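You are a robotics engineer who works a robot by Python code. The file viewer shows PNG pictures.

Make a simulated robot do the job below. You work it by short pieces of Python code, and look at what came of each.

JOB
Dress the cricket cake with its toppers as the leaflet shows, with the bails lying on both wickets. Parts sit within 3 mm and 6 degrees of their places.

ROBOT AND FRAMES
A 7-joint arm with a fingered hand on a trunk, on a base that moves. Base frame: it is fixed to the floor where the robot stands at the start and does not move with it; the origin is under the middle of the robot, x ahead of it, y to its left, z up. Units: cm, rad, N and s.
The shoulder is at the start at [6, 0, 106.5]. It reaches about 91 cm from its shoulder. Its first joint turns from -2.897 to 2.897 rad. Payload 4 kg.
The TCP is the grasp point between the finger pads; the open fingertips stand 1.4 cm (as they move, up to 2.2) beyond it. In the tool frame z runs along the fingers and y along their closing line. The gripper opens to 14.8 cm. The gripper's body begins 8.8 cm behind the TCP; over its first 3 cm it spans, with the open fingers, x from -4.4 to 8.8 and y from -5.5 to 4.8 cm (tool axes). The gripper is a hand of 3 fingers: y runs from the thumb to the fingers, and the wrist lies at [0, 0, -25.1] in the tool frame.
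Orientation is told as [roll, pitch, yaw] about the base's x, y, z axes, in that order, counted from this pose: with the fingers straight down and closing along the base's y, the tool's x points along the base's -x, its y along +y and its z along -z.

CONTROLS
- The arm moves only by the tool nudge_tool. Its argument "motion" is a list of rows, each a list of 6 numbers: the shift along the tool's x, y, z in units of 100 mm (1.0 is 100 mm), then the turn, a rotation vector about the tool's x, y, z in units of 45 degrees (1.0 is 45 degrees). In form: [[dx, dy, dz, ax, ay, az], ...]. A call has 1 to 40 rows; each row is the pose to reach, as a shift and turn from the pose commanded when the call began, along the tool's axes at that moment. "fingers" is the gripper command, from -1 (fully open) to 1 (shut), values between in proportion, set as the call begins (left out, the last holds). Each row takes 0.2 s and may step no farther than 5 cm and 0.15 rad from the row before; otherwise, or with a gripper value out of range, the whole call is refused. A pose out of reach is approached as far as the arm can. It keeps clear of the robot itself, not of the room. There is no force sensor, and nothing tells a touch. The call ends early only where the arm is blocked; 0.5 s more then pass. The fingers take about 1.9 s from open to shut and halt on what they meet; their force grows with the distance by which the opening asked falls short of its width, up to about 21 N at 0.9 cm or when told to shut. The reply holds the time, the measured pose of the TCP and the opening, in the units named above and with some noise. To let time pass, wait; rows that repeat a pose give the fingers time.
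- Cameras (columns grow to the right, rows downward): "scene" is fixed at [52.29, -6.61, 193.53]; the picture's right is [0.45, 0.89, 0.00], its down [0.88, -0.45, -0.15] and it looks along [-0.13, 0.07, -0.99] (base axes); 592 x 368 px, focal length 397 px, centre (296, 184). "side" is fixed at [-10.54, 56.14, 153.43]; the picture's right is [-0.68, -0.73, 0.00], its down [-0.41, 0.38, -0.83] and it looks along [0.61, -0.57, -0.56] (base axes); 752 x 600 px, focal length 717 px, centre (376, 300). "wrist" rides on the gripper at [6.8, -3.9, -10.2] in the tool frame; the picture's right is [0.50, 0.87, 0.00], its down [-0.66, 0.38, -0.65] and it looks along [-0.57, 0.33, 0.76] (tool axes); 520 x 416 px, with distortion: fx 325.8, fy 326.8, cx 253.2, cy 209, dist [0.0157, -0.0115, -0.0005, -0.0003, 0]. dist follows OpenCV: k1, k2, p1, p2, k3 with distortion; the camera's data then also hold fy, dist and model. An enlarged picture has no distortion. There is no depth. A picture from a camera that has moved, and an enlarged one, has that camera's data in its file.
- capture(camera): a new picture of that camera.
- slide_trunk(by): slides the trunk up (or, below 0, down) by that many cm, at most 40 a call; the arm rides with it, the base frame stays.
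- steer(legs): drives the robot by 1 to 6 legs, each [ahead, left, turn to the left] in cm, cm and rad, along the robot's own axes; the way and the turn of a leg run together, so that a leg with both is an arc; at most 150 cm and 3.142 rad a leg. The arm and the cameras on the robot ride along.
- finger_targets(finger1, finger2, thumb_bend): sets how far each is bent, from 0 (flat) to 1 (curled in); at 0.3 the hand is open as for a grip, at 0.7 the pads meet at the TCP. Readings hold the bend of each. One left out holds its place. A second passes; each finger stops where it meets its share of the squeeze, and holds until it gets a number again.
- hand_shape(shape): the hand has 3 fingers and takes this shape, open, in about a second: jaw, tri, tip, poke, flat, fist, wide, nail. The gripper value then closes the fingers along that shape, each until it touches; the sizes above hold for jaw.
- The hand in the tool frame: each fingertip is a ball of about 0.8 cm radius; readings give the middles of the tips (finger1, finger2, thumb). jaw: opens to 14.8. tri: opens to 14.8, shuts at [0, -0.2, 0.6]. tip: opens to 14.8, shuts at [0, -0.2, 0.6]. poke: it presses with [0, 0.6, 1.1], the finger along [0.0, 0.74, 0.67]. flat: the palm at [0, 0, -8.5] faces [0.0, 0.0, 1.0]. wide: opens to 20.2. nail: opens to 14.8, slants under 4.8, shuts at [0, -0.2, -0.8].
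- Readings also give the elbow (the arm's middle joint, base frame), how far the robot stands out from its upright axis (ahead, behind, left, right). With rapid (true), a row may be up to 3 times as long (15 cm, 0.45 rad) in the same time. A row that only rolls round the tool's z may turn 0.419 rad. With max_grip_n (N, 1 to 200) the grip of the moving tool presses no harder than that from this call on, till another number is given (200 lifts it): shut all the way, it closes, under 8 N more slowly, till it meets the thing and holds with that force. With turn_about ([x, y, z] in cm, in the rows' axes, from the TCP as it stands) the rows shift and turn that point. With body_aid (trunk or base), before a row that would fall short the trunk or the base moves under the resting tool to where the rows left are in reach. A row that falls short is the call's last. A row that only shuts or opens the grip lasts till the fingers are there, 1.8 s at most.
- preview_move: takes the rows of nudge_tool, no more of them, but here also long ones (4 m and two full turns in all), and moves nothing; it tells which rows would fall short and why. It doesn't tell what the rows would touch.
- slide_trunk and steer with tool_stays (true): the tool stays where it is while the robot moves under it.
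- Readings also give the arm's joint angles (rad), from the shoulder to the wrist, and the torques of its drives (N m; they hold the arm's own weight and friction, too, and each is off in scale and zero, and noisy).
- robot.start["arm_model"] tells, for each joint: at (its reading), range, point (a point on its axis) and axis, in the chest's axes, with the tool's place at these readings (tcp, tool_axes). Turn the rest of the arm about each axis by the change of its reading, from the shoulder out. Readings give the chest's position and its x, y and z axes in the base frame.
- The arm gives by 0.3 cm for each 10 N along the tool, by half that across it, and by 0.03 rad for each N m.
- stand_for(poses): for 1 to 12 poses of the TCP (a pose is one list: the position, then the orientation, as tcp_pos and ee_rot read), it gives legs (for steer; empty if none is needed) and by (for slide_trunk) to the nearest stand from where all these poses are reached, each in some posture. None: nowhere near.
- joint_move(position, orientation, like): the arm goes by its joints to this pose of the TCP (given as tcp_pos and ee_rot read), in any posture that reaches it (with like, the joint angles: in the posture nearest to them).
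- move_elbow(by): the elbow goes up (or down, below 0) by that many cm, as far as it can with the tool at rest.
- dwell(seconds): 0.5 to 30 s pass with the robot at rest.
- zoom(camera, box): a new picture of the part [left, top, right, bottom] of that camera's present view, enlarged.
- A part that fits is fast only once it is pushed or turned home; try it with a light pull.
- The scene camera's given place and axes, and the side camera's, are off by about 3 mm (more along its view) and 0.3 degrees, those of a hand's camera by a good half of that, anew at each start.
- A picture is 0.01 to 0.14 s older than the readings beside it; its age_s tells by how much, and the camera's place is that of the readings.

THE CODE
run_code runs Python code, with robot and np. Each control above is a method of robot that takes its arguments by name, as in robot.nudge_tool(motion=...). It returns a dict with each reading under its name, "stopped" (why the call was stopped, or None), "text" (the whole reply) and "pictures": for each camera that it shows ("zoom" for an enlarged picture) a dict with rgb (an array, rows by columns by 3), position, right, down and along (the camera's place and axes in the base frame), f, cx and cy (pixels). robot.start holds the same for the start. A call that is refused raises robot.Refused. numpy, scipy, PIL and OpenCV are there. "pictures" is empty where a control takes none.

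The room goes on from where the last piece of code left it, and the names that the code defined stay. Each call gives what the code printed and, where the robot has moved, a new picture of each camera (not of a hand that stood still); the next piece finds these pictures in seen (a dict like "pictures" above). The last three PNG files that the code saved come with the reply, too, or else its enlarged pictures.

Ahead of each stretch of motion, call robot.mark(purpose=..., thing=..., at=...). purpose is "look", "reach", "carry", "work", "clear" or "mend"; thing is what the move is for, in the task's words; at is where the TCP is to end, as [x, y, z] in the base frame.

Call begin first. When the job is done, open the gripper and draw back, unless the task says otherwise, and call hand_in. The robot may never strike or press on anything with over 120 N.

Request:
begin()

```text
The code runs in /workdir/runs/start0.
clock: 0.0
tcp_pos: [29.57, -13.12, 115.48]
ee_rot: [0.001, 0.0, 0.0]
finger_gap: 14.79
shape: jaw
bend: [0.3, 0.3, 0.3]
fingertips: [[7.13, 4.08, 0.61], [-7.1, 4.04, 0.62], [0.02, -8.23, 0.66]]
joint angles: [0.274, -0.278, -0.176, 1.936, -0.049, 1.48, -2.011]
joint torques: [0.04, -3.33, 0.18, -8.39, 0.0, -0.05, -0.01]
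elbow: [0.25, 0.72, 140.11]
trunk travel left (down, up): [-50.0, 9.0]
robot x, y, heading: [0.07, -0.01, -0.001]
stands out: [37.9, 28.5, 32.4, 26.1]
chest position: [-0.09, -0.08, 106.43]
chest axes: [[1.0, 0.0, 0.0], [0.0, 1.0, 0.0], [0.0, 0.0, 1.0]]
at 0 s; pictures: scene, wrist, side
```

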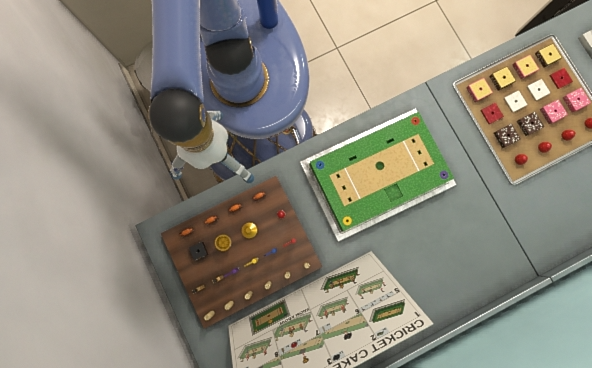

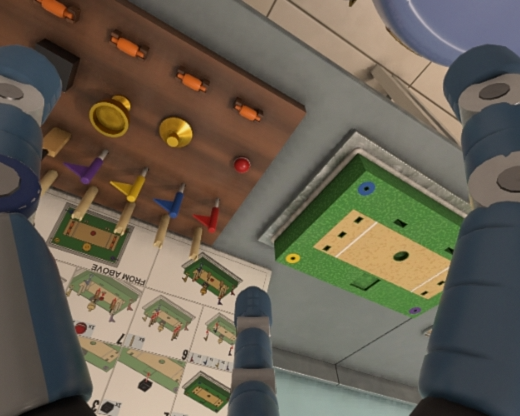

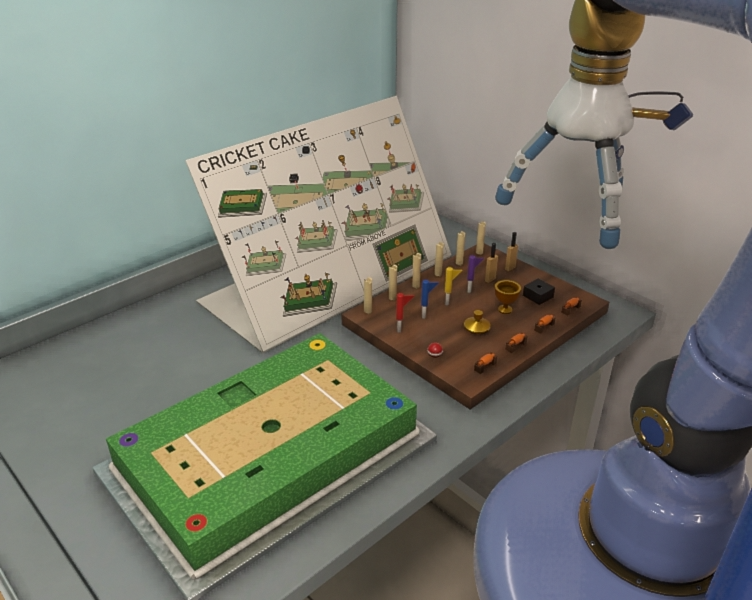

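```python
import numpy as np, cv2
from PIL import Image
print(robot.start.keys())
print(robot.start['arm_model'])
def save(p,name,scale=1):
    im=Image.fromarray(np.asarray(p['rgb']).astype(np.uint8))
    if scale!=1: im=im.resize((int(im.width*scale),int(im.height*scale)),Image.LANCZOS)
    im.save(name)
z1=robot.zoom(camera='side',box=[180,85,450,355])['pictures']['zoom']
print({k:v for k,v in z1.items() if k!='rgb'}, z1['rgb'].shape)
save(z1,'z1.png')
z2=robot.zoom(camera='side',box=[190,140,320,250])['pictures']['zoom']; save(z2,'z2.png')
z3=robot.zoom(camera='side',box=[300,100,430,210])['pictures']['zoom']; save(z3,'z3.png')
```

```text
dict_keys(['stopped', 'text', 'clock', 'tcp_pos', 'ee_rot', 'finger_gap', 'shape', 'bend', 'fingertips', 'joint angles', 'joint torques', 'elbow', 'trunk travel left (down, up)', 'robot x, y, heading', 'stands out', 'chest position', 'chest axes', 'pictures', 'arm_model'])
{'at': [0.27384, -0.27751, -0.1768, 1.93505, -0.04835, 1.48004, -2.01062], 'range': [[-2.86234, 2.86234], [-1.46608, 2.05949], [-2.56563, 2.56563], [0.03491, 2.56563], [-2.86234, 2.86234], [-2.00713, 2.00713], [-3.00197, 3.00197]], 'point': [[6.0, 0.0, -16.17], [6.0, 0.0, 0.02], [3.34, 0.74, 9.73], [0.28, 0.93, 33.38], [9.83, -3.75, 36.07], [29.65, -13.08, 34.08], [29.65, -13.07, 27.08]], 'axis': [[0.0, 0.0, -1.0], [0.2705, 0.9627, 0.0], [-0.2637, 0.0741, 0.9618], [0.4291, 0.902, 0.0482], [0.9012, -0.4239, -0.0907], [0.4257, 0.9049, 0.0001], [-0.0001, 0.0001, -1.0]], 'slides': [False, False, False, False, False, False, False], 'tcp': [29.65, -13.07, 9.01], 'tool_axes': [[-1.0, -0.0001, 0.0001], [-0.0001, 1.0, 0.0001], [-0.0001, 0.0001, -1.0]]}
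{'position': array([-10.54,  56.14, 153.43]), 'right': array([-0.681 , -0.7322,  0.    ]), 'down': array([-0.4085,  0.3799, -0.8299]), 'along': array([ 0.6077, -0.5652, -0.5579]), 'f': 1594.3, 'cx': 511.6, 'cy': 477.8, 'age_s': 0.096} (600, 752, 3)
at 0 s; pictures: z1.png, z2.png, z3.png
```

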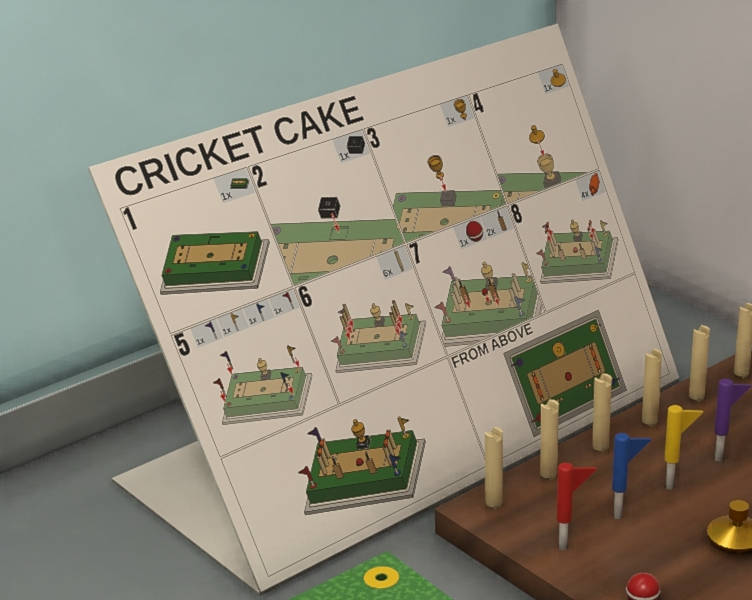

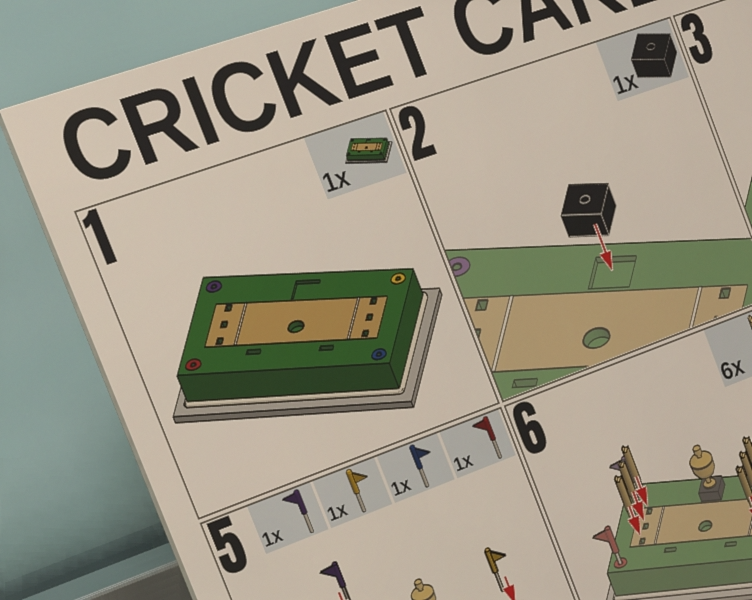

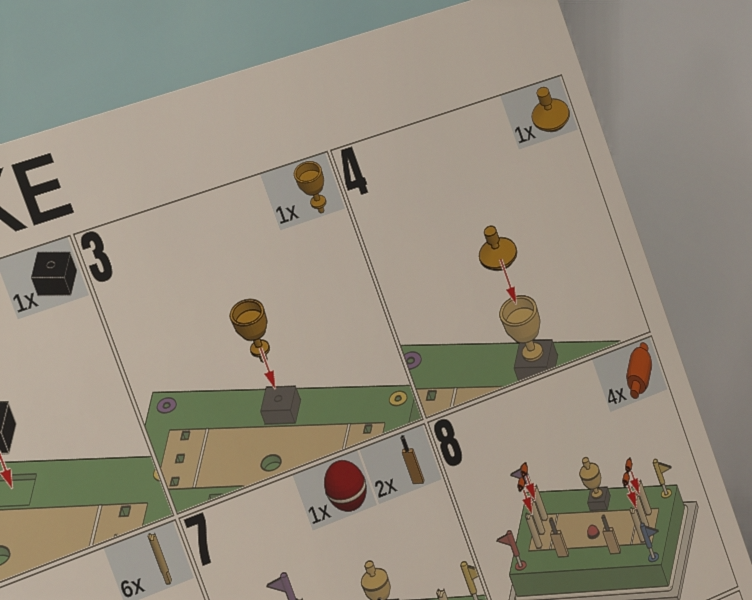

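```python
def Z(cam,box,name=None):
    p=robot.zoom(camera=cam,box=[float(b) for b in box])['pictures']['zoom']
    if name: save(p,name)
    return p
Z('side',[220,200,345,300],'z1.png'); Z('side',[335,160,435,240],'z2.png'); Z('side',[265,255,355,327],'z3.png')
```

```text
at 0 s; pictures: z1.png, z2.png, z3.png
```

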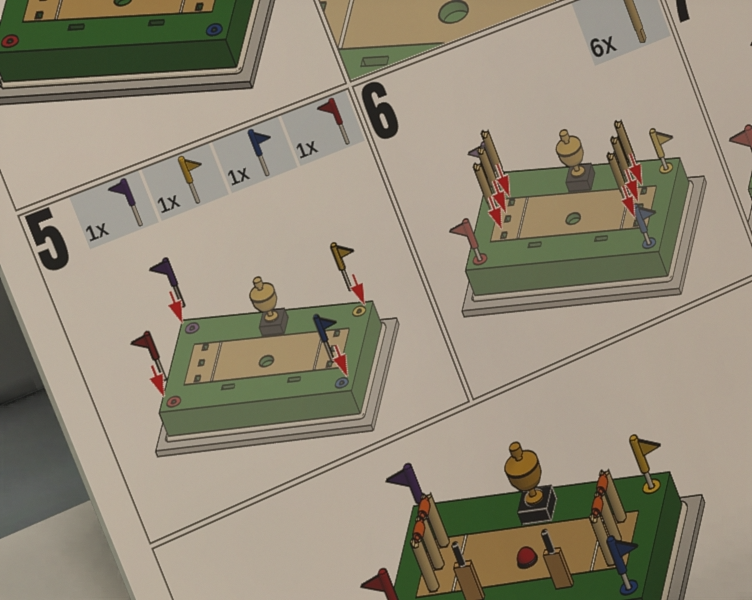

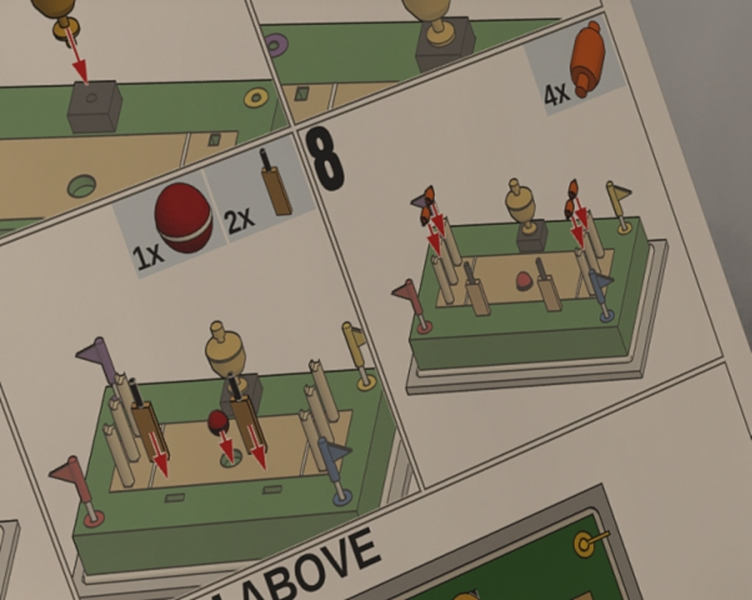

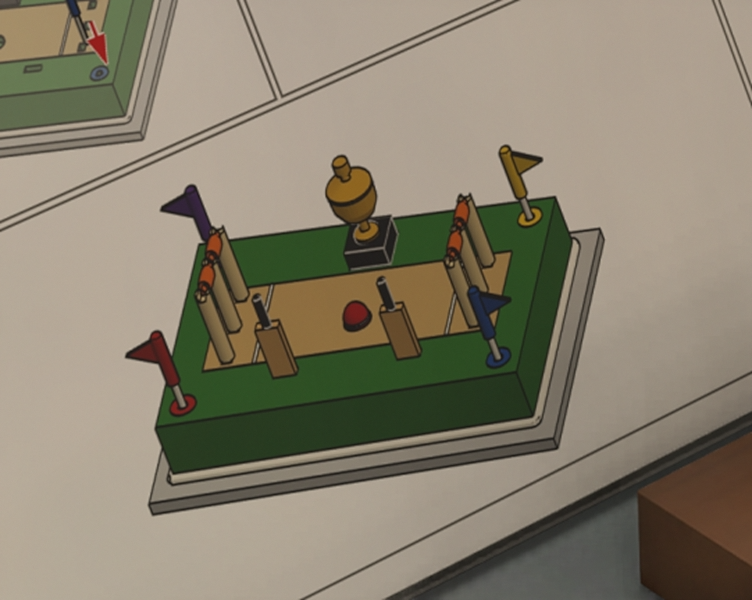

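```python
Z('side',[360,215,440,279],'z1.png'); Z('side',[350,250,475,350],'z2.png'); Z('side',[440,210,565,310],'z3.png')
```

```text
at 0 s; pictures: z1.png, z2.png, z3.png
```

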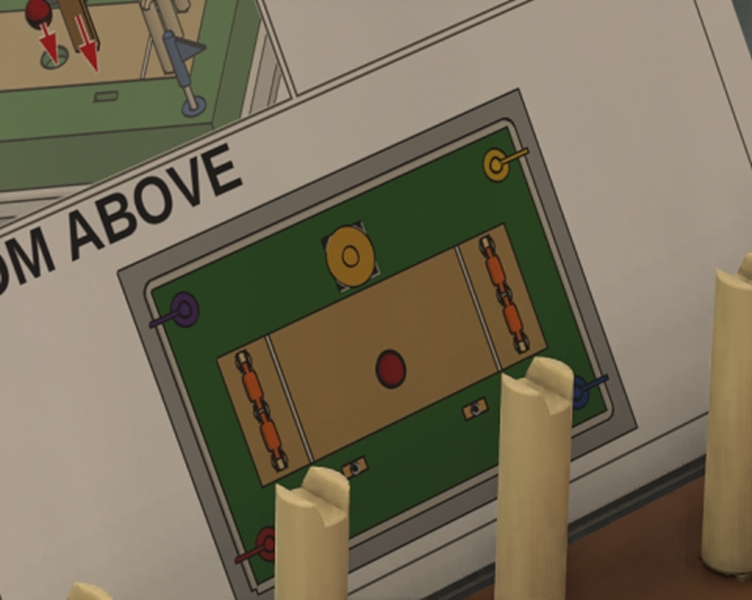

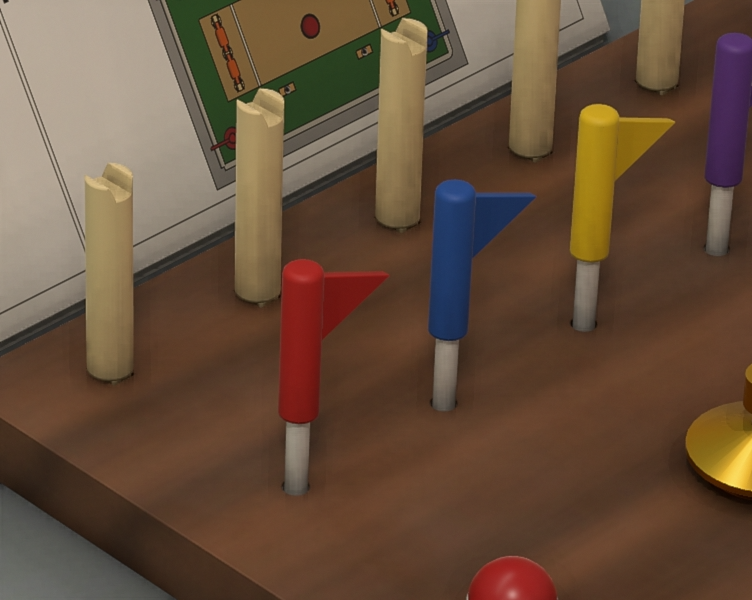

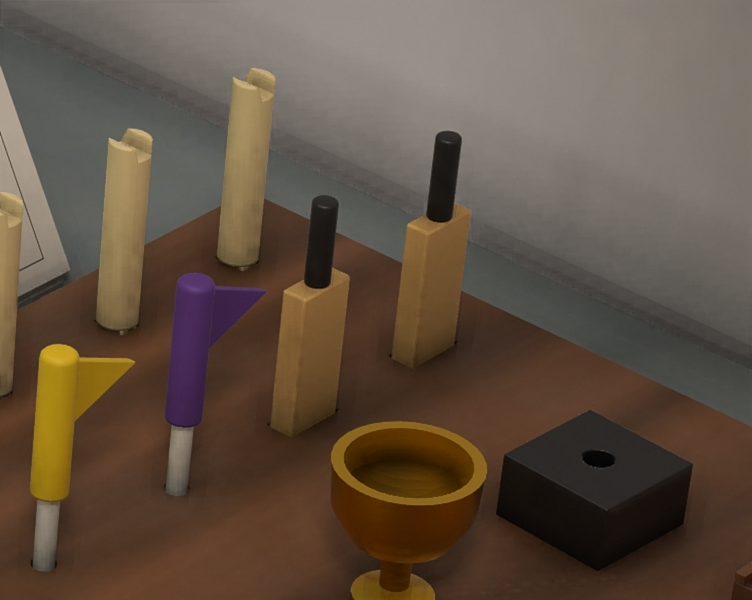

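```python
Z('side',[415,290,540,390],'z1.png'); Z('side',[490,265,615,365],'z2.png'); Z('side',[85,325,445,600],'z3.png')
```

```text
at 0 s; pictures: z1.png, z2.png, z3.png
```

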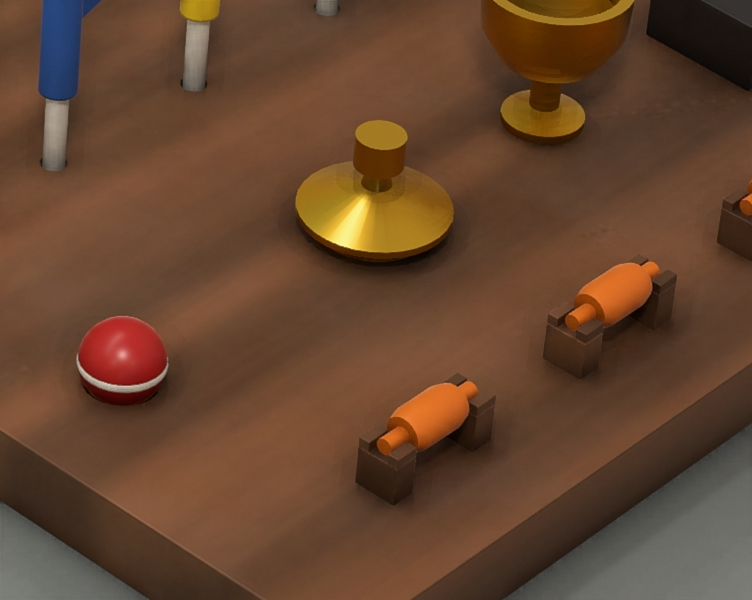

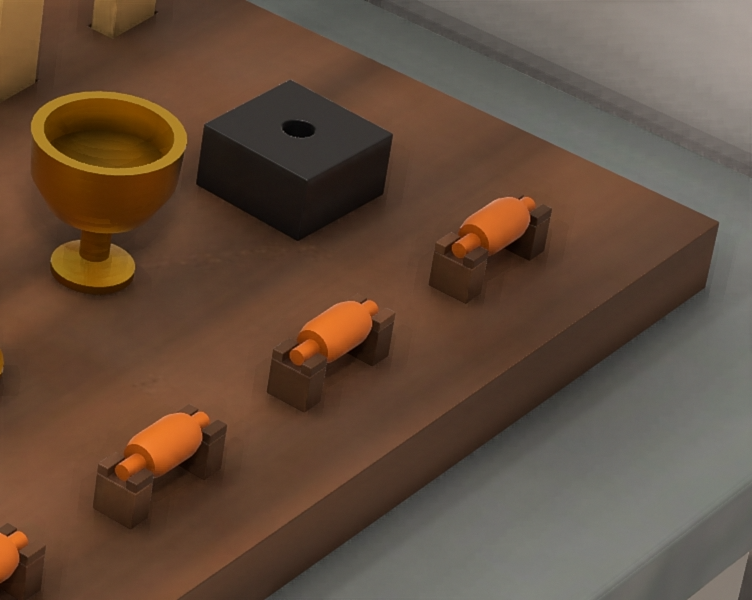

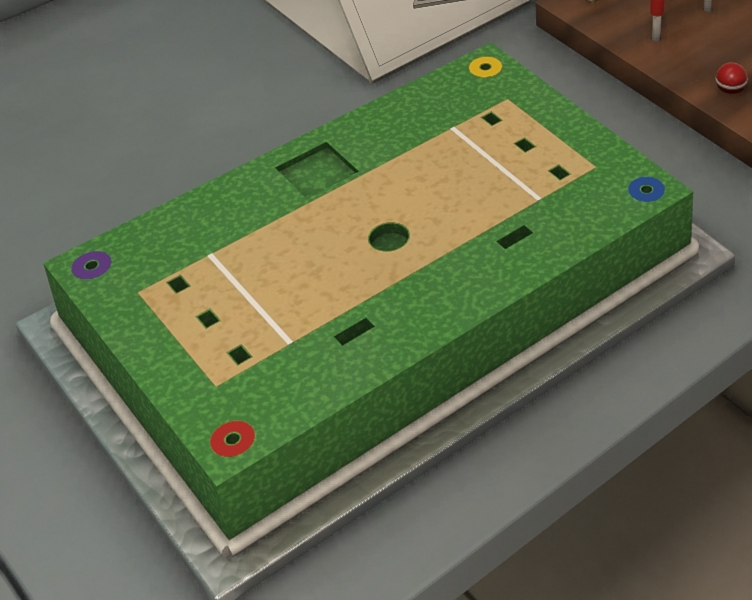

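```python
Z('scene',[145,170,335,335],'z1.png'); Z('scene',[290,100,470,250],'z2.png'); Z('wrist',[0,0,330,264],'z3.png')
for c,p in robot.start['pictures'].items(): print(c,{k:v for k,v in p.items() if k!='rgb'})
```

```text
scene {'position': array([ 52.29,  -6.61, 193.53]), 'right': array([0.4515, 0.8922, 0.    ]), 'down': array([ 0.8828, -0.4468, -0.1453]), 'along': array([-0.1297,  0.0656, -0.9894]), 'f': 396.6, 'cx': 296.0, 'cy': 184.0, 'age_s': 0.04}
wrist {'position': array([ 22.89, -16.93, 125.7 ]), 'right': array([-5.002e-01,  8.659e-01, -1.000e-04]), 'down': array([0.6551, 0.3784, 0.654 ]), 'along': array([ 0.5663,  0.3271, -0.7565]), 'f': 325.8, 'cx': 253.2, 'cy': 209.0, 'fy': 326.8, 'dist': array([ 0.0157, -0.0115, -0.0005, -0.0003,  0.    ]), 'model': 'radial', 'age_s': 0.04}
side {'position': array([-10.54,  56.14, 153.43]), 'right': array([-0.681 , -0.7322,  0.    ]), 'down': array([-0.4085,  0.3799, -0.8299]), 'along': array([ 0.6077, -0.5652, -0.5579]), 'f': 717.4, 'cx': 376.0, 'cy': 300.0, 'age_s': 0.096}
at 0 s; pictures: z1.png, z2.png, z3.png
```

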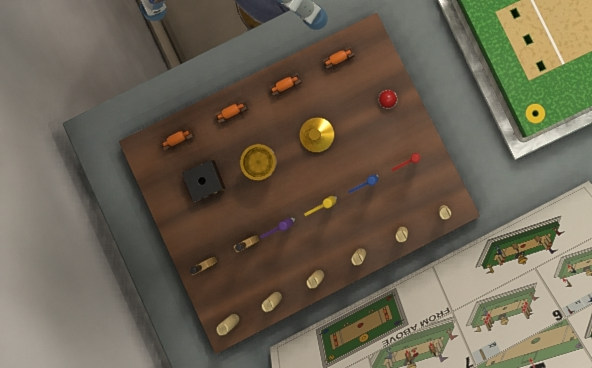

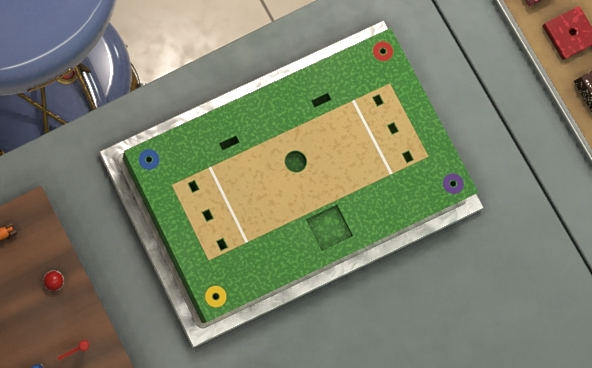

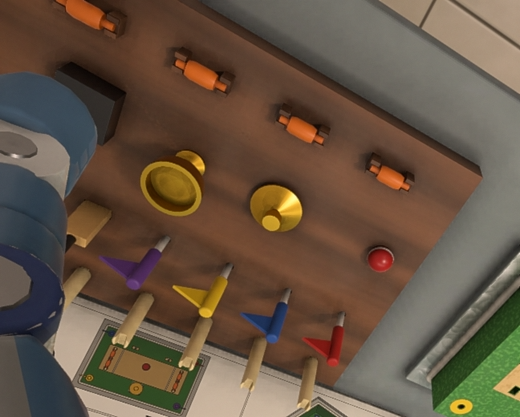

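```python
from scipy.spatial.transform import Rotation as Rot
from scipy.optimize import least_squares
import pickle, os
SZ={'scene':(592,368),'side':(752,600),'wrist':(520,416)}
def camR(p):
    R=np.array([p['right'],p['down'],p['along']],float).T
    U,_,Vt=np.linalg.svd(R); return U@Vt
def proj(p,X):
    X=np.asarray(X,float); c=(X-np.asarray(p['position']))@camR(p)
    x=c[...,0]/c[...,2]; y=c[...,1]/c[...,2]
    if p.get('dist') is not None:
        k1,k2,p1,p2,k3=p['dist']; r2=x*x+y*y; s=1+k1*r2+k2*r2*r2+k3*r2**3
        x,y=x*s+2*p1*x*y+p2*(r2+2*x*x), y*s+p1*(r2+2*y*y)+2*p2*x*y
    return np.stack([p['f']*x+p['cx'],p.get('fy',p['f'])*y+p['cy']],-1)
def ray(p,uv):
    uv=np.asarray(uv,float)
    x=(uv[...,0]-p['cx'])/p['f']; y=(uv[...,1]-p['cy'])/p.get('fy',p['f'])
    if p.get('dist') is not None:
        k1,k2,p1,p2,k3=p['dist']; x0,y0=x,y
        for _ in range(6):
            r2=x*x+y*y; s=1+k1*r2+k2*r2*r2+k3*r2**3
            x,y=(x0-2*p1*x*y-p2*(r2+2*x*x))/s,(y0-p1*(r2+2*y*y)-2*p2*x*y)/s
    d=np.stack([x,y,np.ones_like(x)],-1)@camR(p).T
    return d/np.linalg.norm(d,axis=-1,keepdims=True)
def onz(p,uv,z):
    d=ray(p,uv); o=np.asarray(p['position'],float); t=(z-o[2])/d[...,2]
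    return o+d*t[...,None]
def tri(obs):
    A=np.zeros((3,3)); b=np.zeros(3)
    for p,uv in obs:
        d=ray(p,uv); M=np.eye(3)-np.outer(d,d); A+=M; b+=M@np.asarray(p['position'])
    X=np.linalg.solve(A,b)
    return X,[float(np.linalg.norm(np.cross(X-p['position'],ray(p,uv)))) for p,uv in obs]
def mosaic(cam,box,s=6):
    W,H=SZ[cam]; tw,th=W/s,H/s
    l,t,r,b=box
    out=np.zeros((int((b-t)*s),int((r-l)*s),3),np.float32); wt=np.zeros(out.shape[:2],np.float32)
    nx=max(1,int(np.ceil((r-l-tw)/(tw*0.9)))+1); ny=max(1,int(np.ceil((b-t-th)/(th*0.9)))+1)
    P=None
    for y0 in np.linspace(t,max(t,b-th),ny):
        for x0 in np.linspace(l,max(l,r-tw),nx):
            x0=min(x0,W-tw); y0=min(y0,H-th)
            z=Z(cam,[x0,y0,x0+tw,y0+th])
            if P is None:
                P={k:v for k,v in z.items() if k!='rgb'}
                P['cx']=z['cx']+(x0-l)*s; P['cy']=z['cy']+(y0-t)*s
            k=P['f']/z['f']
            M=np.array([[k,0,P['cx']-0.5-k*(z['cx']-0.5)],[0,k,P['cy']-0.5-k*(z['cy']-0.5)]])
            im=np.asarray(z['rgb'],np.float32); w=np.zeros(im.shape[:2],np.float32); w[1:-1,1:-1]=1; w+=1e-3
            sz=(out.shape[1],out.shape[0])
            ww=cv2.warpAffine(w,M,sz); out+=cv2.warpAffine(im,M,sz,borderMode=cv2.BORDER_REPLICATE)*ww[...,None]; wt+=ww
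    P['rgb']=np.clip(out/np.maximum(wt,1e-6)[...,None],0,255).astype(np.uint8)
    return P
import time; t0=time.time()
SC=mosaic('scene',[140,95,475,340]); SD=mosaic('side',[85,205,625,600]); W0=mosaic('wrist',[0,0,480,340],s=4)
print(time.time()-t0, SC['rgb'].shape,SD['rgb'].shape,W0['rgb'].shape)
for P in (SC,SD,W0): print({k:v for k,v in P.items() if k!='rgb'})
pickle.dump((SC,SD,W0),open('mos0.pkl','wb'))
save(SC,'a.png',0.6); save(SD,'b.png',0.4); save(W0,'c.png',0.6)
print(robot.dwell.__doc__)
```

```text
78.65389966964722 (1470, 2010, 3) (2370, 3240, 3) (1360, 1920, 3)
{'position': array([ 52.29,  -6.61, 193.53]), 'right': array([0.4515, 0.8922, 0.    ]), 'down': array([ 0.8828, -0.4468, -0.1453]), 'along': array([-0.1297,  0.0656, -0.9894]), 'f': 2379.1, 'cx': np.float64(935.7), 'cy': np.float64(534.0), 'age_s': 0.04}
{'position': array([-10.54,  56.14, 153.43]), 'right': array([-0.681 , -0.7322,  0.    ]), 'down': array([-0.4085,  0.3799, -0.8299]), 'along': array([ 0.6077, -0.5652, -0.5579]), 'f': 4304.5, 'cx': np.float64(1746.1), 'cy': np.float64(570.0), 'age_s': 0.096}
{'position': array([ 22.89, -16.93, 125.7 ]), 'right': array([-5.002e-01,  8.659e-01, -1.000e-04]), 'down': array([0.6551, 0.3784, 0.654 ]), 'along': array([ 0.5663,  0.3271, -0.7565]), 'f': 1309.1, 'cx': np.float64(1011.7), 'cy': np.float64(833.3), 'age_s': 0.04}
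None
at 0 s; pictures: a.png, b.png, c.png
```

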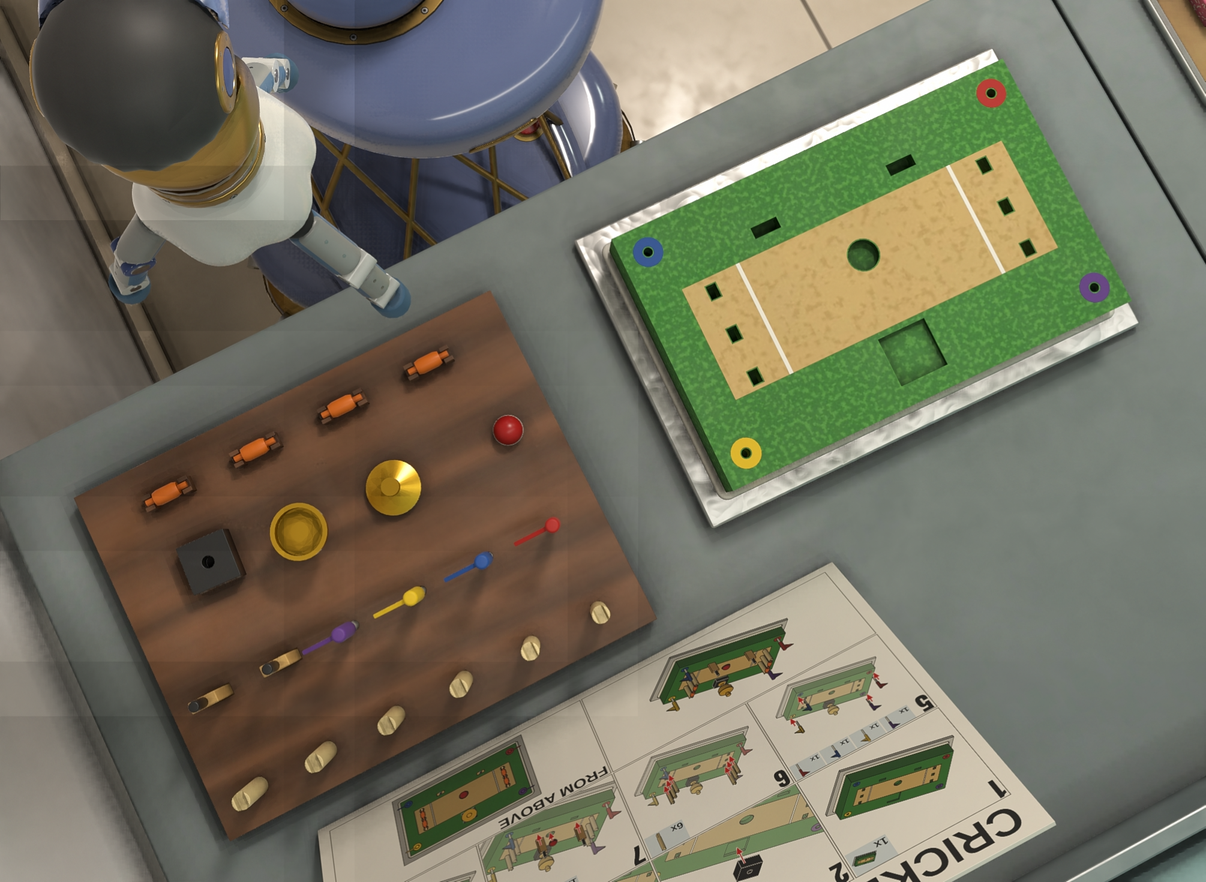

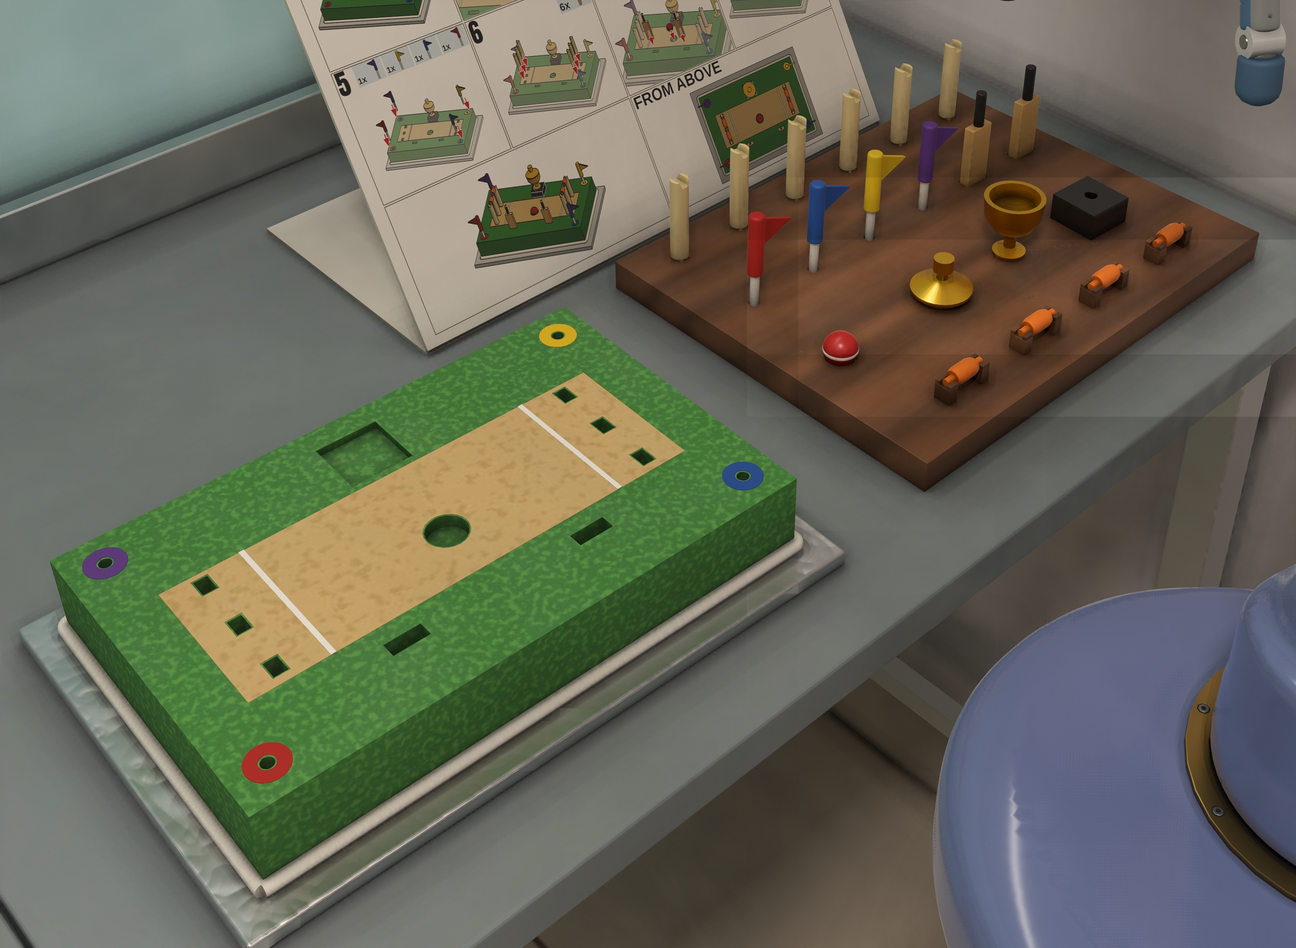

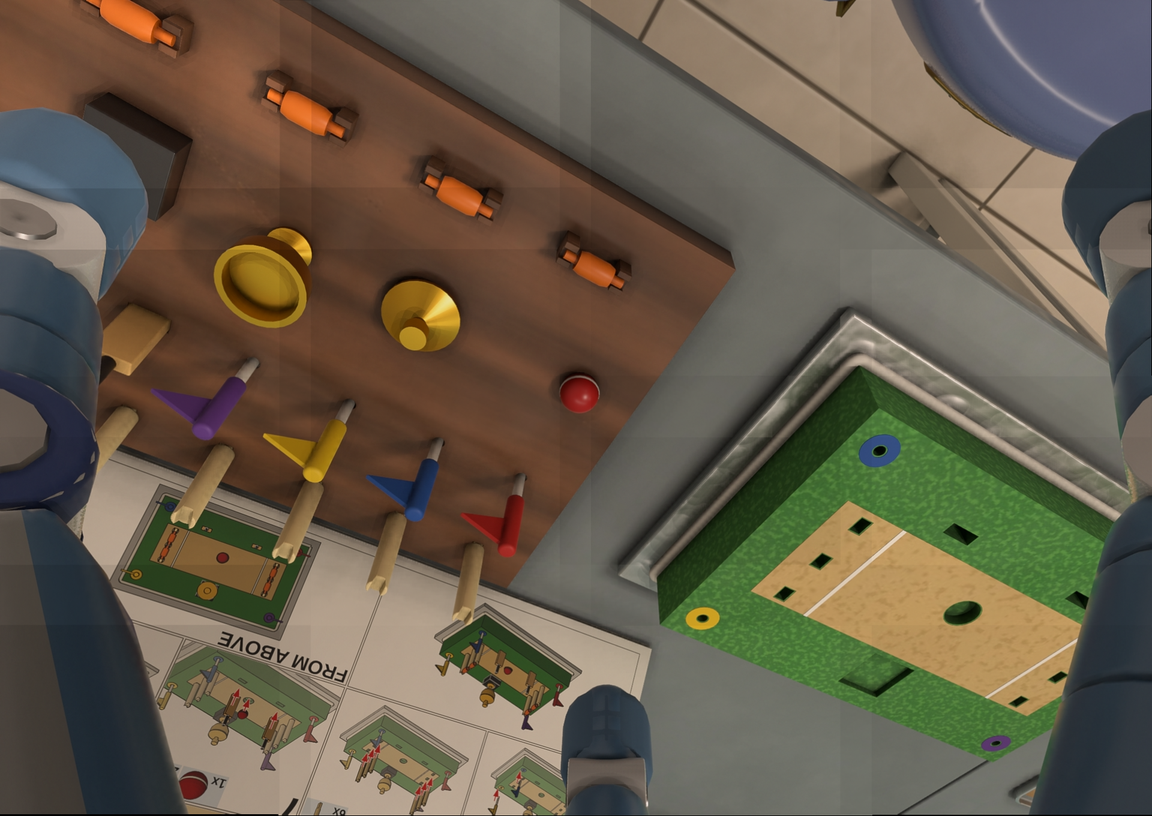

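```python
F={ # scene(0.6), side(0.4), wrist(0.6)
'blueH':[(648,252),(742.5,476),(879.5,451)],
'yelH':[(746,453),(557.5,335.5),(702.5,618.5)],
'redH':[(991,93),(267,763),None],
'purH':[(1094,287.5),(105,563.5),(996,743.5)],
'ballH':[(863,255),(446.5,531),(962.5,613)],
'pc1':[(683,290.5),(684,451),(848.5,501)],
'pc2':[(736,399.5),(583,373),(752,591)],
'pc3':[(1057,247),(159,595.5),(1027,715.5)],
'pc4':[(1002,141),(248,703),None],
'ball':[(508,430),(840.5,347.5),(579.5,393.5)],
'lidtop':[(390,487),(944,258),(412.5,338)],
'cuprim':[(298.5,531.5),(1015,196),(261,286.5)],
'plinthH':[(208.5,562),(1091,196),None],
'b1':[(428,364),(962,372),(594,269)],
'b2':[(342,406),(1036,322.5),(460,196)],
'b3':[(255,449),(1104,277),(307,113)],
'b4':[(167,494),(1169,235),(126,18)],
'bc1':[(489,291),(925,464),(735,268)],
'bc2':[(655,619),(616,263),None],
'bc4':[(75,498),(1258,233),None],
'rflag':[(552,525),(757,216),(507,549)],
'pflag':[(339,634),(929,125),(203,431)],
's1':[(600,613),(679,181),(463,614)],
's6':[(240,801),(952,45),None],
'bat1':[(266,669),(981,94),None],
'bat2':[(193,706),(1031,68),None],
}
CAM=[SC,SD,W0]; SCL=[.6,.4,.6]
for k,v in F.items():
    obs=[(CAM[i],np.array(v[i])/SCL[i]) for i in range(3) if v[i]]
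    X,r=tri(obs); print(k,X.round(2),np.round(r,2))
```

```text
blueH [37.49  8.17 92.3 ] [0.26 0.17 0.18]
yelH [53.42  7.71 92.34] [0.25 0.15 0.15]
redH [38.3  36.15 92.05] [0.22 0.22]
purH [54.28 35.65 92.23] [0.26 0.19 0.11]
ballH [44.69 21.94 92.25] [0.26 0.19 0.14]
pc1 [41.06  9.11 92.28] [0.23 0.14 0.18]
pc2 [49.73  8.86 92.35] [0.26 0.14 0.17]
pc3 [50.52 34.74 92.23] [0.26 0.2  0.11]
pc4 [41.82 35.05 92.06] [0.18 0.18]
ball [44.13 -6.55 89.23] [0.28 0.13 0.22]
lidtop [ 44.12 -15.84  91.42] [0.28 0.11 0.25]
cuprim [ 44.14 -22.71  92.98] [0.29 0.06 0.28]
plinthH [ 43.   -30.04  90.24] [0.09 0.09]
b1 [37.22 -9.57 89.76] [0.33 0.14 0.28]
b2 [ 37.19 -16.52  89.83] [0.31 0.12 0.28]
b3 [ 37.2  -23.5   89.83] [0.32 0.09 0.29]
b4 [ 37.27 -30.64  89.75] [0.25 0.13 0.3 ]
bc1 [34.23 -3.13 88.39] [0.36 0.2  0.21]
bc2 [61.14 -3.32 88.13] [0.16 0.16]
bc4 [ 34.22 -37.27  88.25] [0.1 0.1]
rflag [51.71 -6.78 94.93] [0.25 0.09 0.18]
pflag [ 51.75 -22.89  94.96] [0.28 0.07 0.24]
s1 [58.51 -6.54 94.41] [0.26 0.12 0.16]
s6 [ 58.7  -33.8   94.31] [0.16 0.16]
bat1 [ 51.68 -28.4   95.19] [0.15 0.15]
bat2 [ 51.64 -33.8   95.22] [0.12 0.12]
at 0 s; pictures: none, as the robot has not moved
```

```python
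def ortho(P,c,z,half=(2,2),res=50,yaw=0.0):
    # picture: up = +x, left = +y (turned by yaw)
    nx,ny=int(2*half[0]*res),int(2*half[1]*res)
    a=half[0]-(np.arange(nx)+.5)/res; b=half[1]-(np.arange(ny)+.5)/res
    A,B=np.meshgrid(a,b,indexing='ij'); cs,sn=np.cos(yaw),np.sin(yaw)
    X=np.stack([c[0]+cs*A-sn*B,c[1]+sn*A+cs*B,np.full_like(A,z)],-1)
    uv=(proj(P,X)-.5).astype(np.float32)
    return cv2.remap(np.asarray(P['rgb']),uv[...,0],uv[...,1],cv2.INTER_LINEAR),X
def sv(a,name): Image.fromarray(np.clip(a,0,255).astype(np.uint8)).save(name)
for P,n in zip(CAM,'abc'):
    sv(ortho(P,(45.9,21.9),92.25,(11,17),36,-0.029)[0],n+'.png')
```

```text
at 0 s; pictures: a.png, b.png, c.png
```

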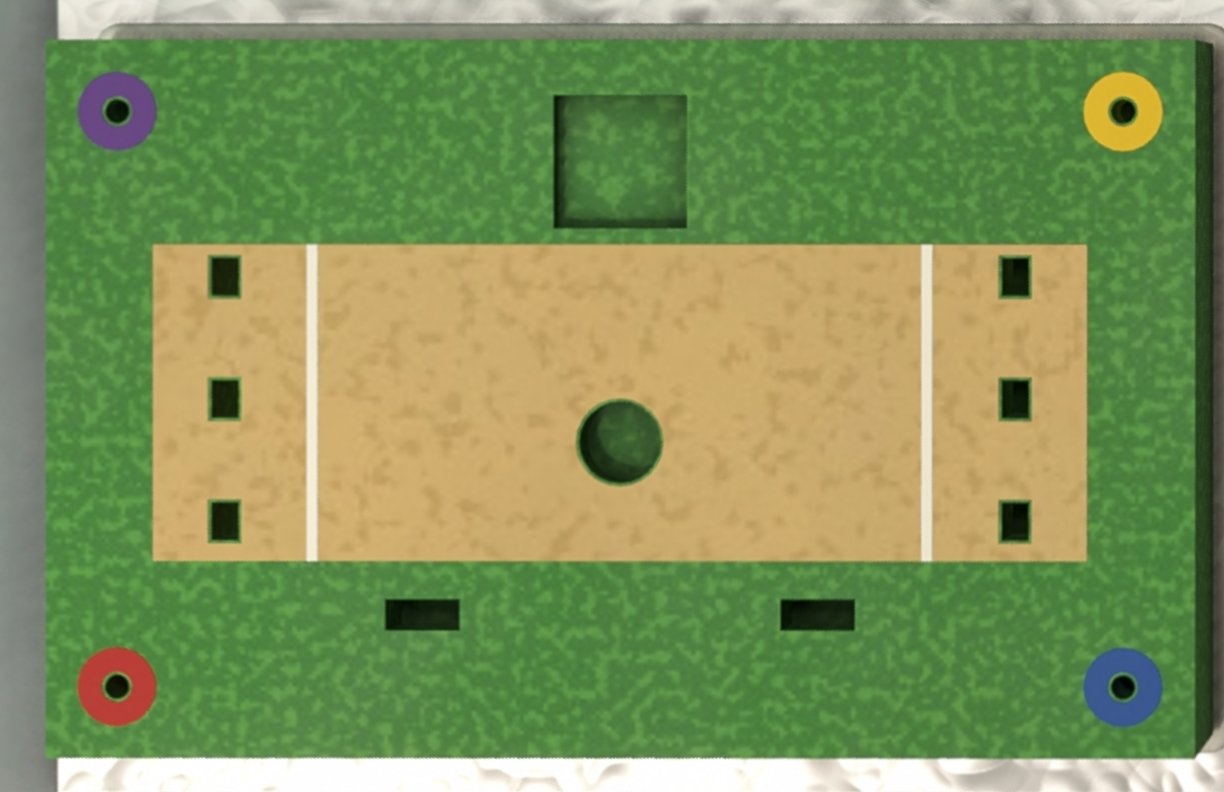

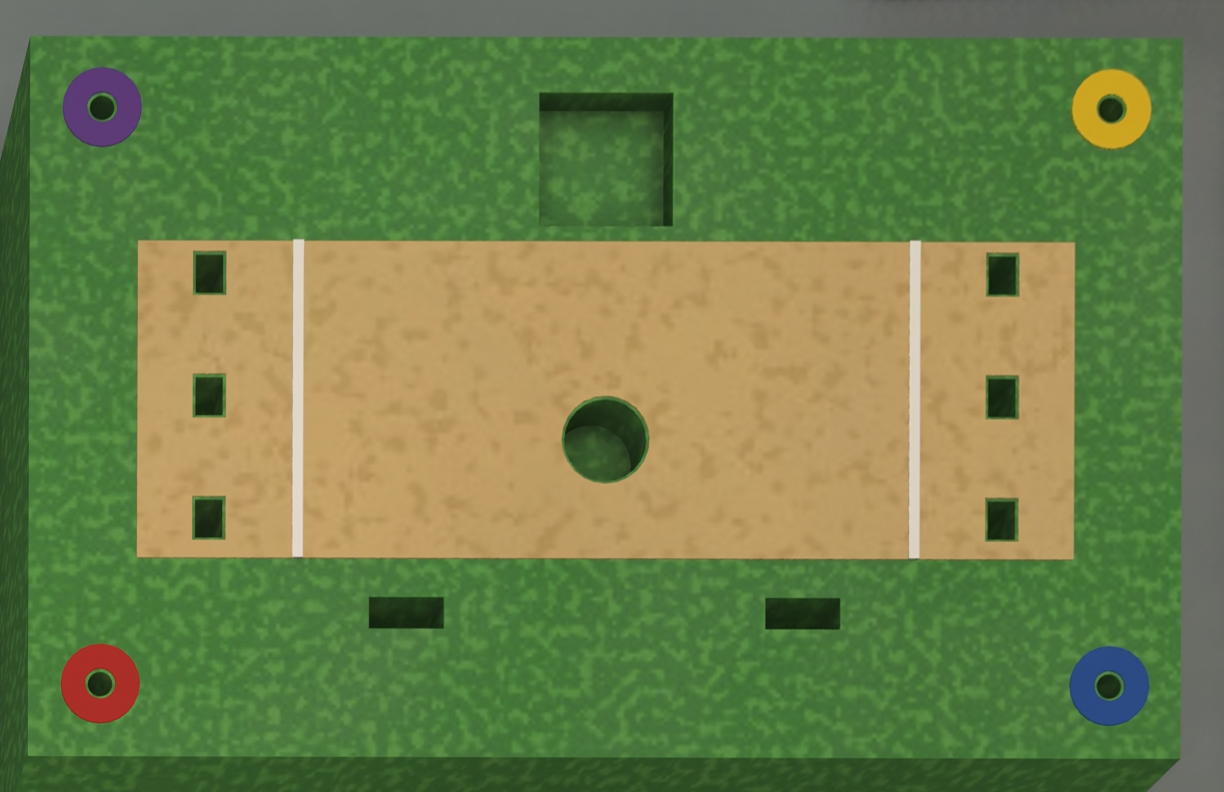

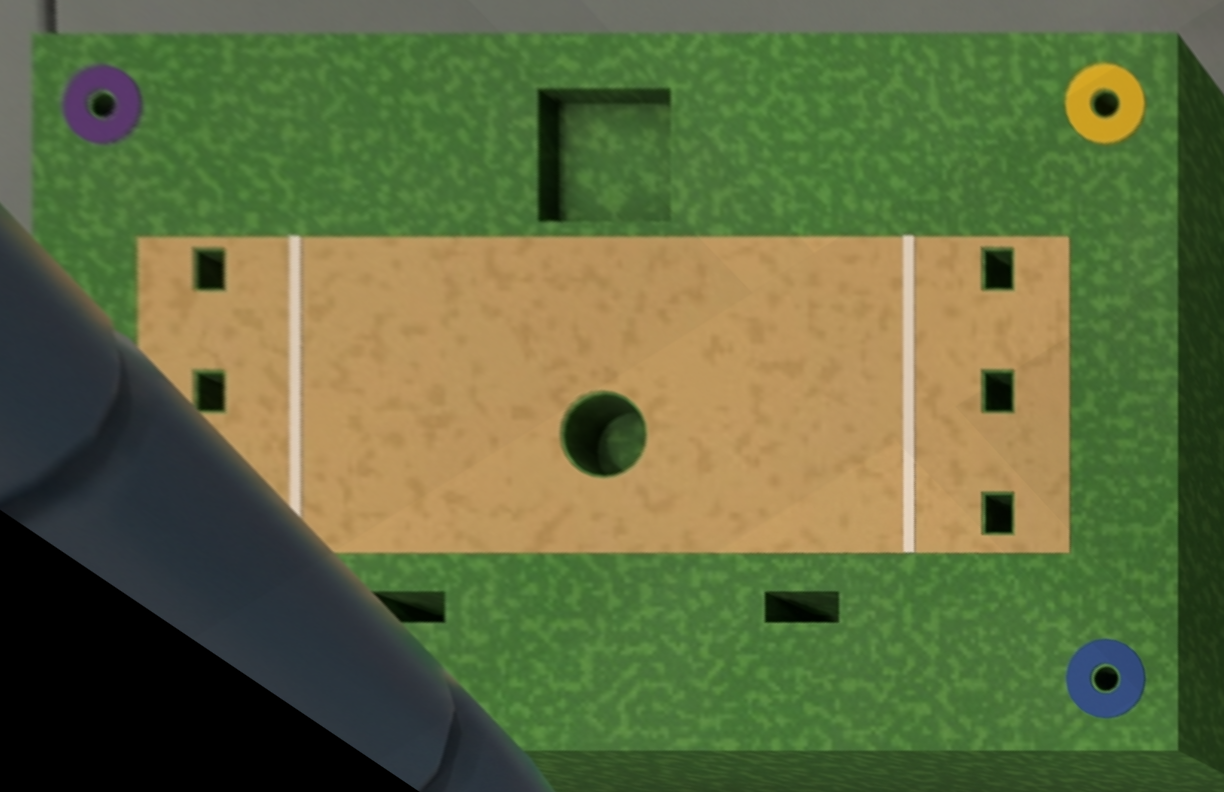

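```python
from scipy.ndimage import map_coordinates, gaussian_filter1d
def samp(P,uv):
    uv=(np.asarray(uv)-.5).astype(np.float32); sh=uv.shape[:-1]
    if '_f' not in P: P['_f']=np.asarray(P['rgb'],np.float32)
    u=uv.reshape(-1,uv.shape[-2],2) if uv.ndim>2 else uv[None]
    return cv2.remap(P['_f'],u[...,0],u[...,1],cv2.INTER_LINEAR).reshape(sh+(3,))
def edges(P,X,N,rng,n=61,sig=1.5,w=None):
    # X (m,3) points, N (m,3) search directions; gives offsets along N and strength
    t=np.linspace(-rng,rng,n)
    S=samp(P,proj(P,X[:,None]+N[:,None]*t[None,:,None]))
    G=gaussian_filter1d(S,sig,axis=1,order=1,mode='nearest')
    g=np.linalg.norm(G,axis=2) if w is None else np.maximum(G@np.asarray(w,float),0)
    i=g[:,2:-2].argmax(1)+2; off=np.zeros(len(X)); st=g[np.arange(len(X)),i]
    for k in range(len(X)):
        a=b=i[k]
        while a>0 and g[k,a-1]>0.5*st[k]: a-=1
        while b<n-1 and g[k,b+1]>0.5*st[k]: b+=1
        ww=g[k,a:b+1]-0.5*st[k]+1e-6; off[k]=(t[a:b+1]*ww).sum()/ww.sum()
    return off,st
def fitcirc(P,c,z,r,rng,ang=None,it=3,w=None,fixr=False):
    c=np.array(c[:2],float); th=np.linspace(0,2*np.pi,72,endpoint=False) if ang is None else np.radians(ang)
    N=np.stack([np.cos(th),np.sin(th),0*th],1)
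    for k in range(it):
        X=np.array([c[0],c[1],z])+r*N
        off,st=edges(P,X,N,rng if k==0 else min(rng,max(rng/2,0.08)),w=w)
        A=np.c_[N[:,:2],np.ones(len(N))*(0 if fixr else 1)]
        s=least_squares(lambda q:A@q-off,np.zeros(3),loss='cauchy',f_scale=0.015)
        c+=s.x[:2]; r+=s.x[2]
    return np.array([c[0],c[1],z]),r,float(np.median(np.abs(s.fun)))
def fitrect(P,c,z,h,yaw,rng,it=3,w=None,sides=(0,1,2,3),m=20):
    c=np.array(c[:2],float); h=np.array(h,float)
    for k in range(it):
        ex=np.array([np.cos(yaw),np.sin(yaw),0]); ey=np.array([-ex[1],ex[0],0]); C=np.array([c[0],c[1],z])
        X=[];N=[];A=[]
        for si,(n,t,hn,ht,j) in enumerate([(ex,ey,h[0],h[1],0),(-ex,-ey,h[0],h[1],0),(ey,-ex,h[1],h[0],1),(-ey,ex,h[1],h[0],1)]):
            if si not in sides: continue
            for s in np.linspace(-.8,.8,m):
                X.append(C+n*hn+t*ht*s); N.append(n); A.append([n[0],n[1],-ht*s,j==0,j==1])
        X,N,A=map(lambda v:np.array(v,float),(X,N,A))
        off,st=edges(P,X,N,rng if k==0 else min(rng,max(rng/2,0.08)),w=w)
        s=least_squares(lambda q:A@q-off,np.zeros(5),loss='cauchy',f_scale=0.015)
        c+=s.x[:2]; yaw+=s.x[2]; h+=s.x[3:]
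    return np.array([c[0],c[1],z]),h,yaw,float(np.median(np.abs(s.fun)))
ZC=92.25
OBS={}
for i,P in enumerate(CAM):
    for k in ['blueH','yelH','redH','purH']:
        if F[k][i] is None: continue
        c0=onz(P,np.array(F[k][i])/SCL[i],ZC)
        c,r,e=fitcirc(P,c0,ZC,1.1,0.2); c2,r2,e2=fitcirc(P,c,ZC,0.33,0.07,w=(1,1,1))
        OBS.setdefault(k,{})[i]=proj(P,c)
        print(i,k,c.round(3),round(r,3),round(e,3),'hole',(c2-c).round(3),round(r2,3))
def Rz(a): return Rot.from_euler('z',a).as_matrix()
for i,P in enumerate(CAM[:2]):
    pts=np.array([onz(P,OBS[k][i],ZC) for k in ['blueH','yelH','redH','purH']]); C=pts.mean(0)
    v=pts[2]+pts[3]-pts[0]-pts[1]; yaw=np.arctan2(-v[0],v[1]); print('cam',i,C,yaw,np.linalg.norm(v)/2,np.linalg.norm(pts[1]+pts[3]-pts[0]-pts[2])/2)
    for nm,a,b,h in [('pitch',0,0,(4.4,13)),('rec',6.6,0,(1.84,1.84)),('bat',-6,5.5,(.44,1.04)),('bat',-6,-5.5,(.44,1.04))]+[('st',a,b,(.54,.39)) for a in (-3.4,0,3.4) for b in (-11,11)]:
        c,h,y,e=fitrect(P,C+Rz(yaw)@[a,b,0],ZC,h,yaw,0.1 if nm!='st' else 0.06,w=None if nm!='st' else (0,1,0))
        print(nm,(Rz(-yaw)@(c-C)).round(3),h.round(3),round(y-yaw,3),round(e,3))
    c,r,e=fitcirc(P,C+Rz(yaw)@[-1.2,0,0],ZC,1.2,0.1); print('ball',(Rz(-yaw)@(c-C)).round(3),r)
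```

```text
0 blueH [37.394  7.95  92.25 ] 1.096 0.002 hole [ 0.003 -0.004  0.   ] 0.326
0 yelH [53.384  7.48  92.25 ] 1.094 0.004 hole [ 0.006 -0.015  0.   ] 0.337
0 redH [38.223 35.885 92.25 ] 1.095 0.003 hole [ 0.005 -0.015  0.   ] 0.328
0 purH [54.202 35.415 92.25 ] 1.09 0.002 hole [ 0.004 -0.013  0.   ] 0.325
1 blueH [37.449  8.323 92.25 ] 1.102 0.004 hole [-0.017  0.017  0.   ] 0.336
1 yelH [53.469  7.792 92.25 ] 1.099 0.003 hole [-0.041  0.031  0.   ] 0.34
1 redH [38.33  36.341 92.25 ] 1.098 0.003 hole [-0.018  0.007  0.   ] 0.337
1 purH [54.336 35.819 92.25 ] 1.097 0.004 hole [-0.025  0.007  0.   ] 0.337
2 blueH [37.659  8.425 92.25 ] 1.094 0.003 hole [-0.008 -0.022  0.   ] 0.329
2 yelH [53.63   7.981 92.25 ] 1.095 0.003 hole [-0.029 -0.048  0.   ] 0.344
2 purH [54.408 35.83  92.25 ] 1.094 0.005 hole [-0.029 -0.05   0.   ] 0.311
cam 0 [45.80082069 21.68249272 92.25      ] -0.029457093922555737 27.947228011426336 15.991062032820503
pitch [-0.099  0.     0.   ] [ 4.399 12.973] -0.0 0.003
rec [ 6.603 -0.009  0.   ] [1.856 1.851] -0.001 0.004
bat [-5.991  5.485  0.   ] [0.43  1.029] 0.0 0.004
bat [-5.99  -5.495  0.   ] [0.429 1.029] 0.0 0.003
st [ -3.394 -10.984   0.   ] [0.524 0.369] -0.005 0.004
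st [-3.39 10.96  0.  ] [0.522 0.373] 0.01 0.004
st [ 4.0000e-03 -1.0985e+01  0.0000e+00] [0.523 0.371] -0.003 0.005
st [4.000e-03 1.096e+01 0.000e+00] [0.517 0.374] 0.001 0.003
st [  3.403 -10.986   0.   ] [0.518 0.369] 0.002 0.004
st [ 3.404 10.959  0.   ] [0.528 0.377] -0.003 0.003
ball [-1.193 -0.025  0.   ] 1.1645853488199591
cam 1 [45.89638747 22.06888144 92.25      ] -0.031184328370489945 28.036227537238837 16.021448871132126
pitch [-0.098  0.001  0.   ] [ 4.401 13.014] -0.0 0.002
rec [6.578 0.011 0.   ] [1.854 1.861] -0.001 0.003
bat [-6.024  5.529  0.   ] [0.436 1.04 ] 0.0 0.001
bat [-6.026 -5.481  0.   ] [0.436 1.038] -0.001 0.001
st [ -3.438 -10.991   0.   ] [0.534 0.377] -0.005 0.002
st [-3.422 11.028  0.   ] [0.525 0.379] -0.001 0.001
st [ -0.04  -10.997   0.   ] [0.539 0.378] -0.002 0.002
st [-0.022 11.023  0.   ] [0.525 0.378] -0.0 0.002
st [  3.369 -11.001   0.   ] [0.533 0.376] -0.001 0.002
st [ 3.377 11.019  0.   ] [0.528 0.379] 0.0 0.002
ball [-1.2    0.006  0.   ] 1.2147248217007187
at 0 s; pictures: none, as the robot has not moved
```

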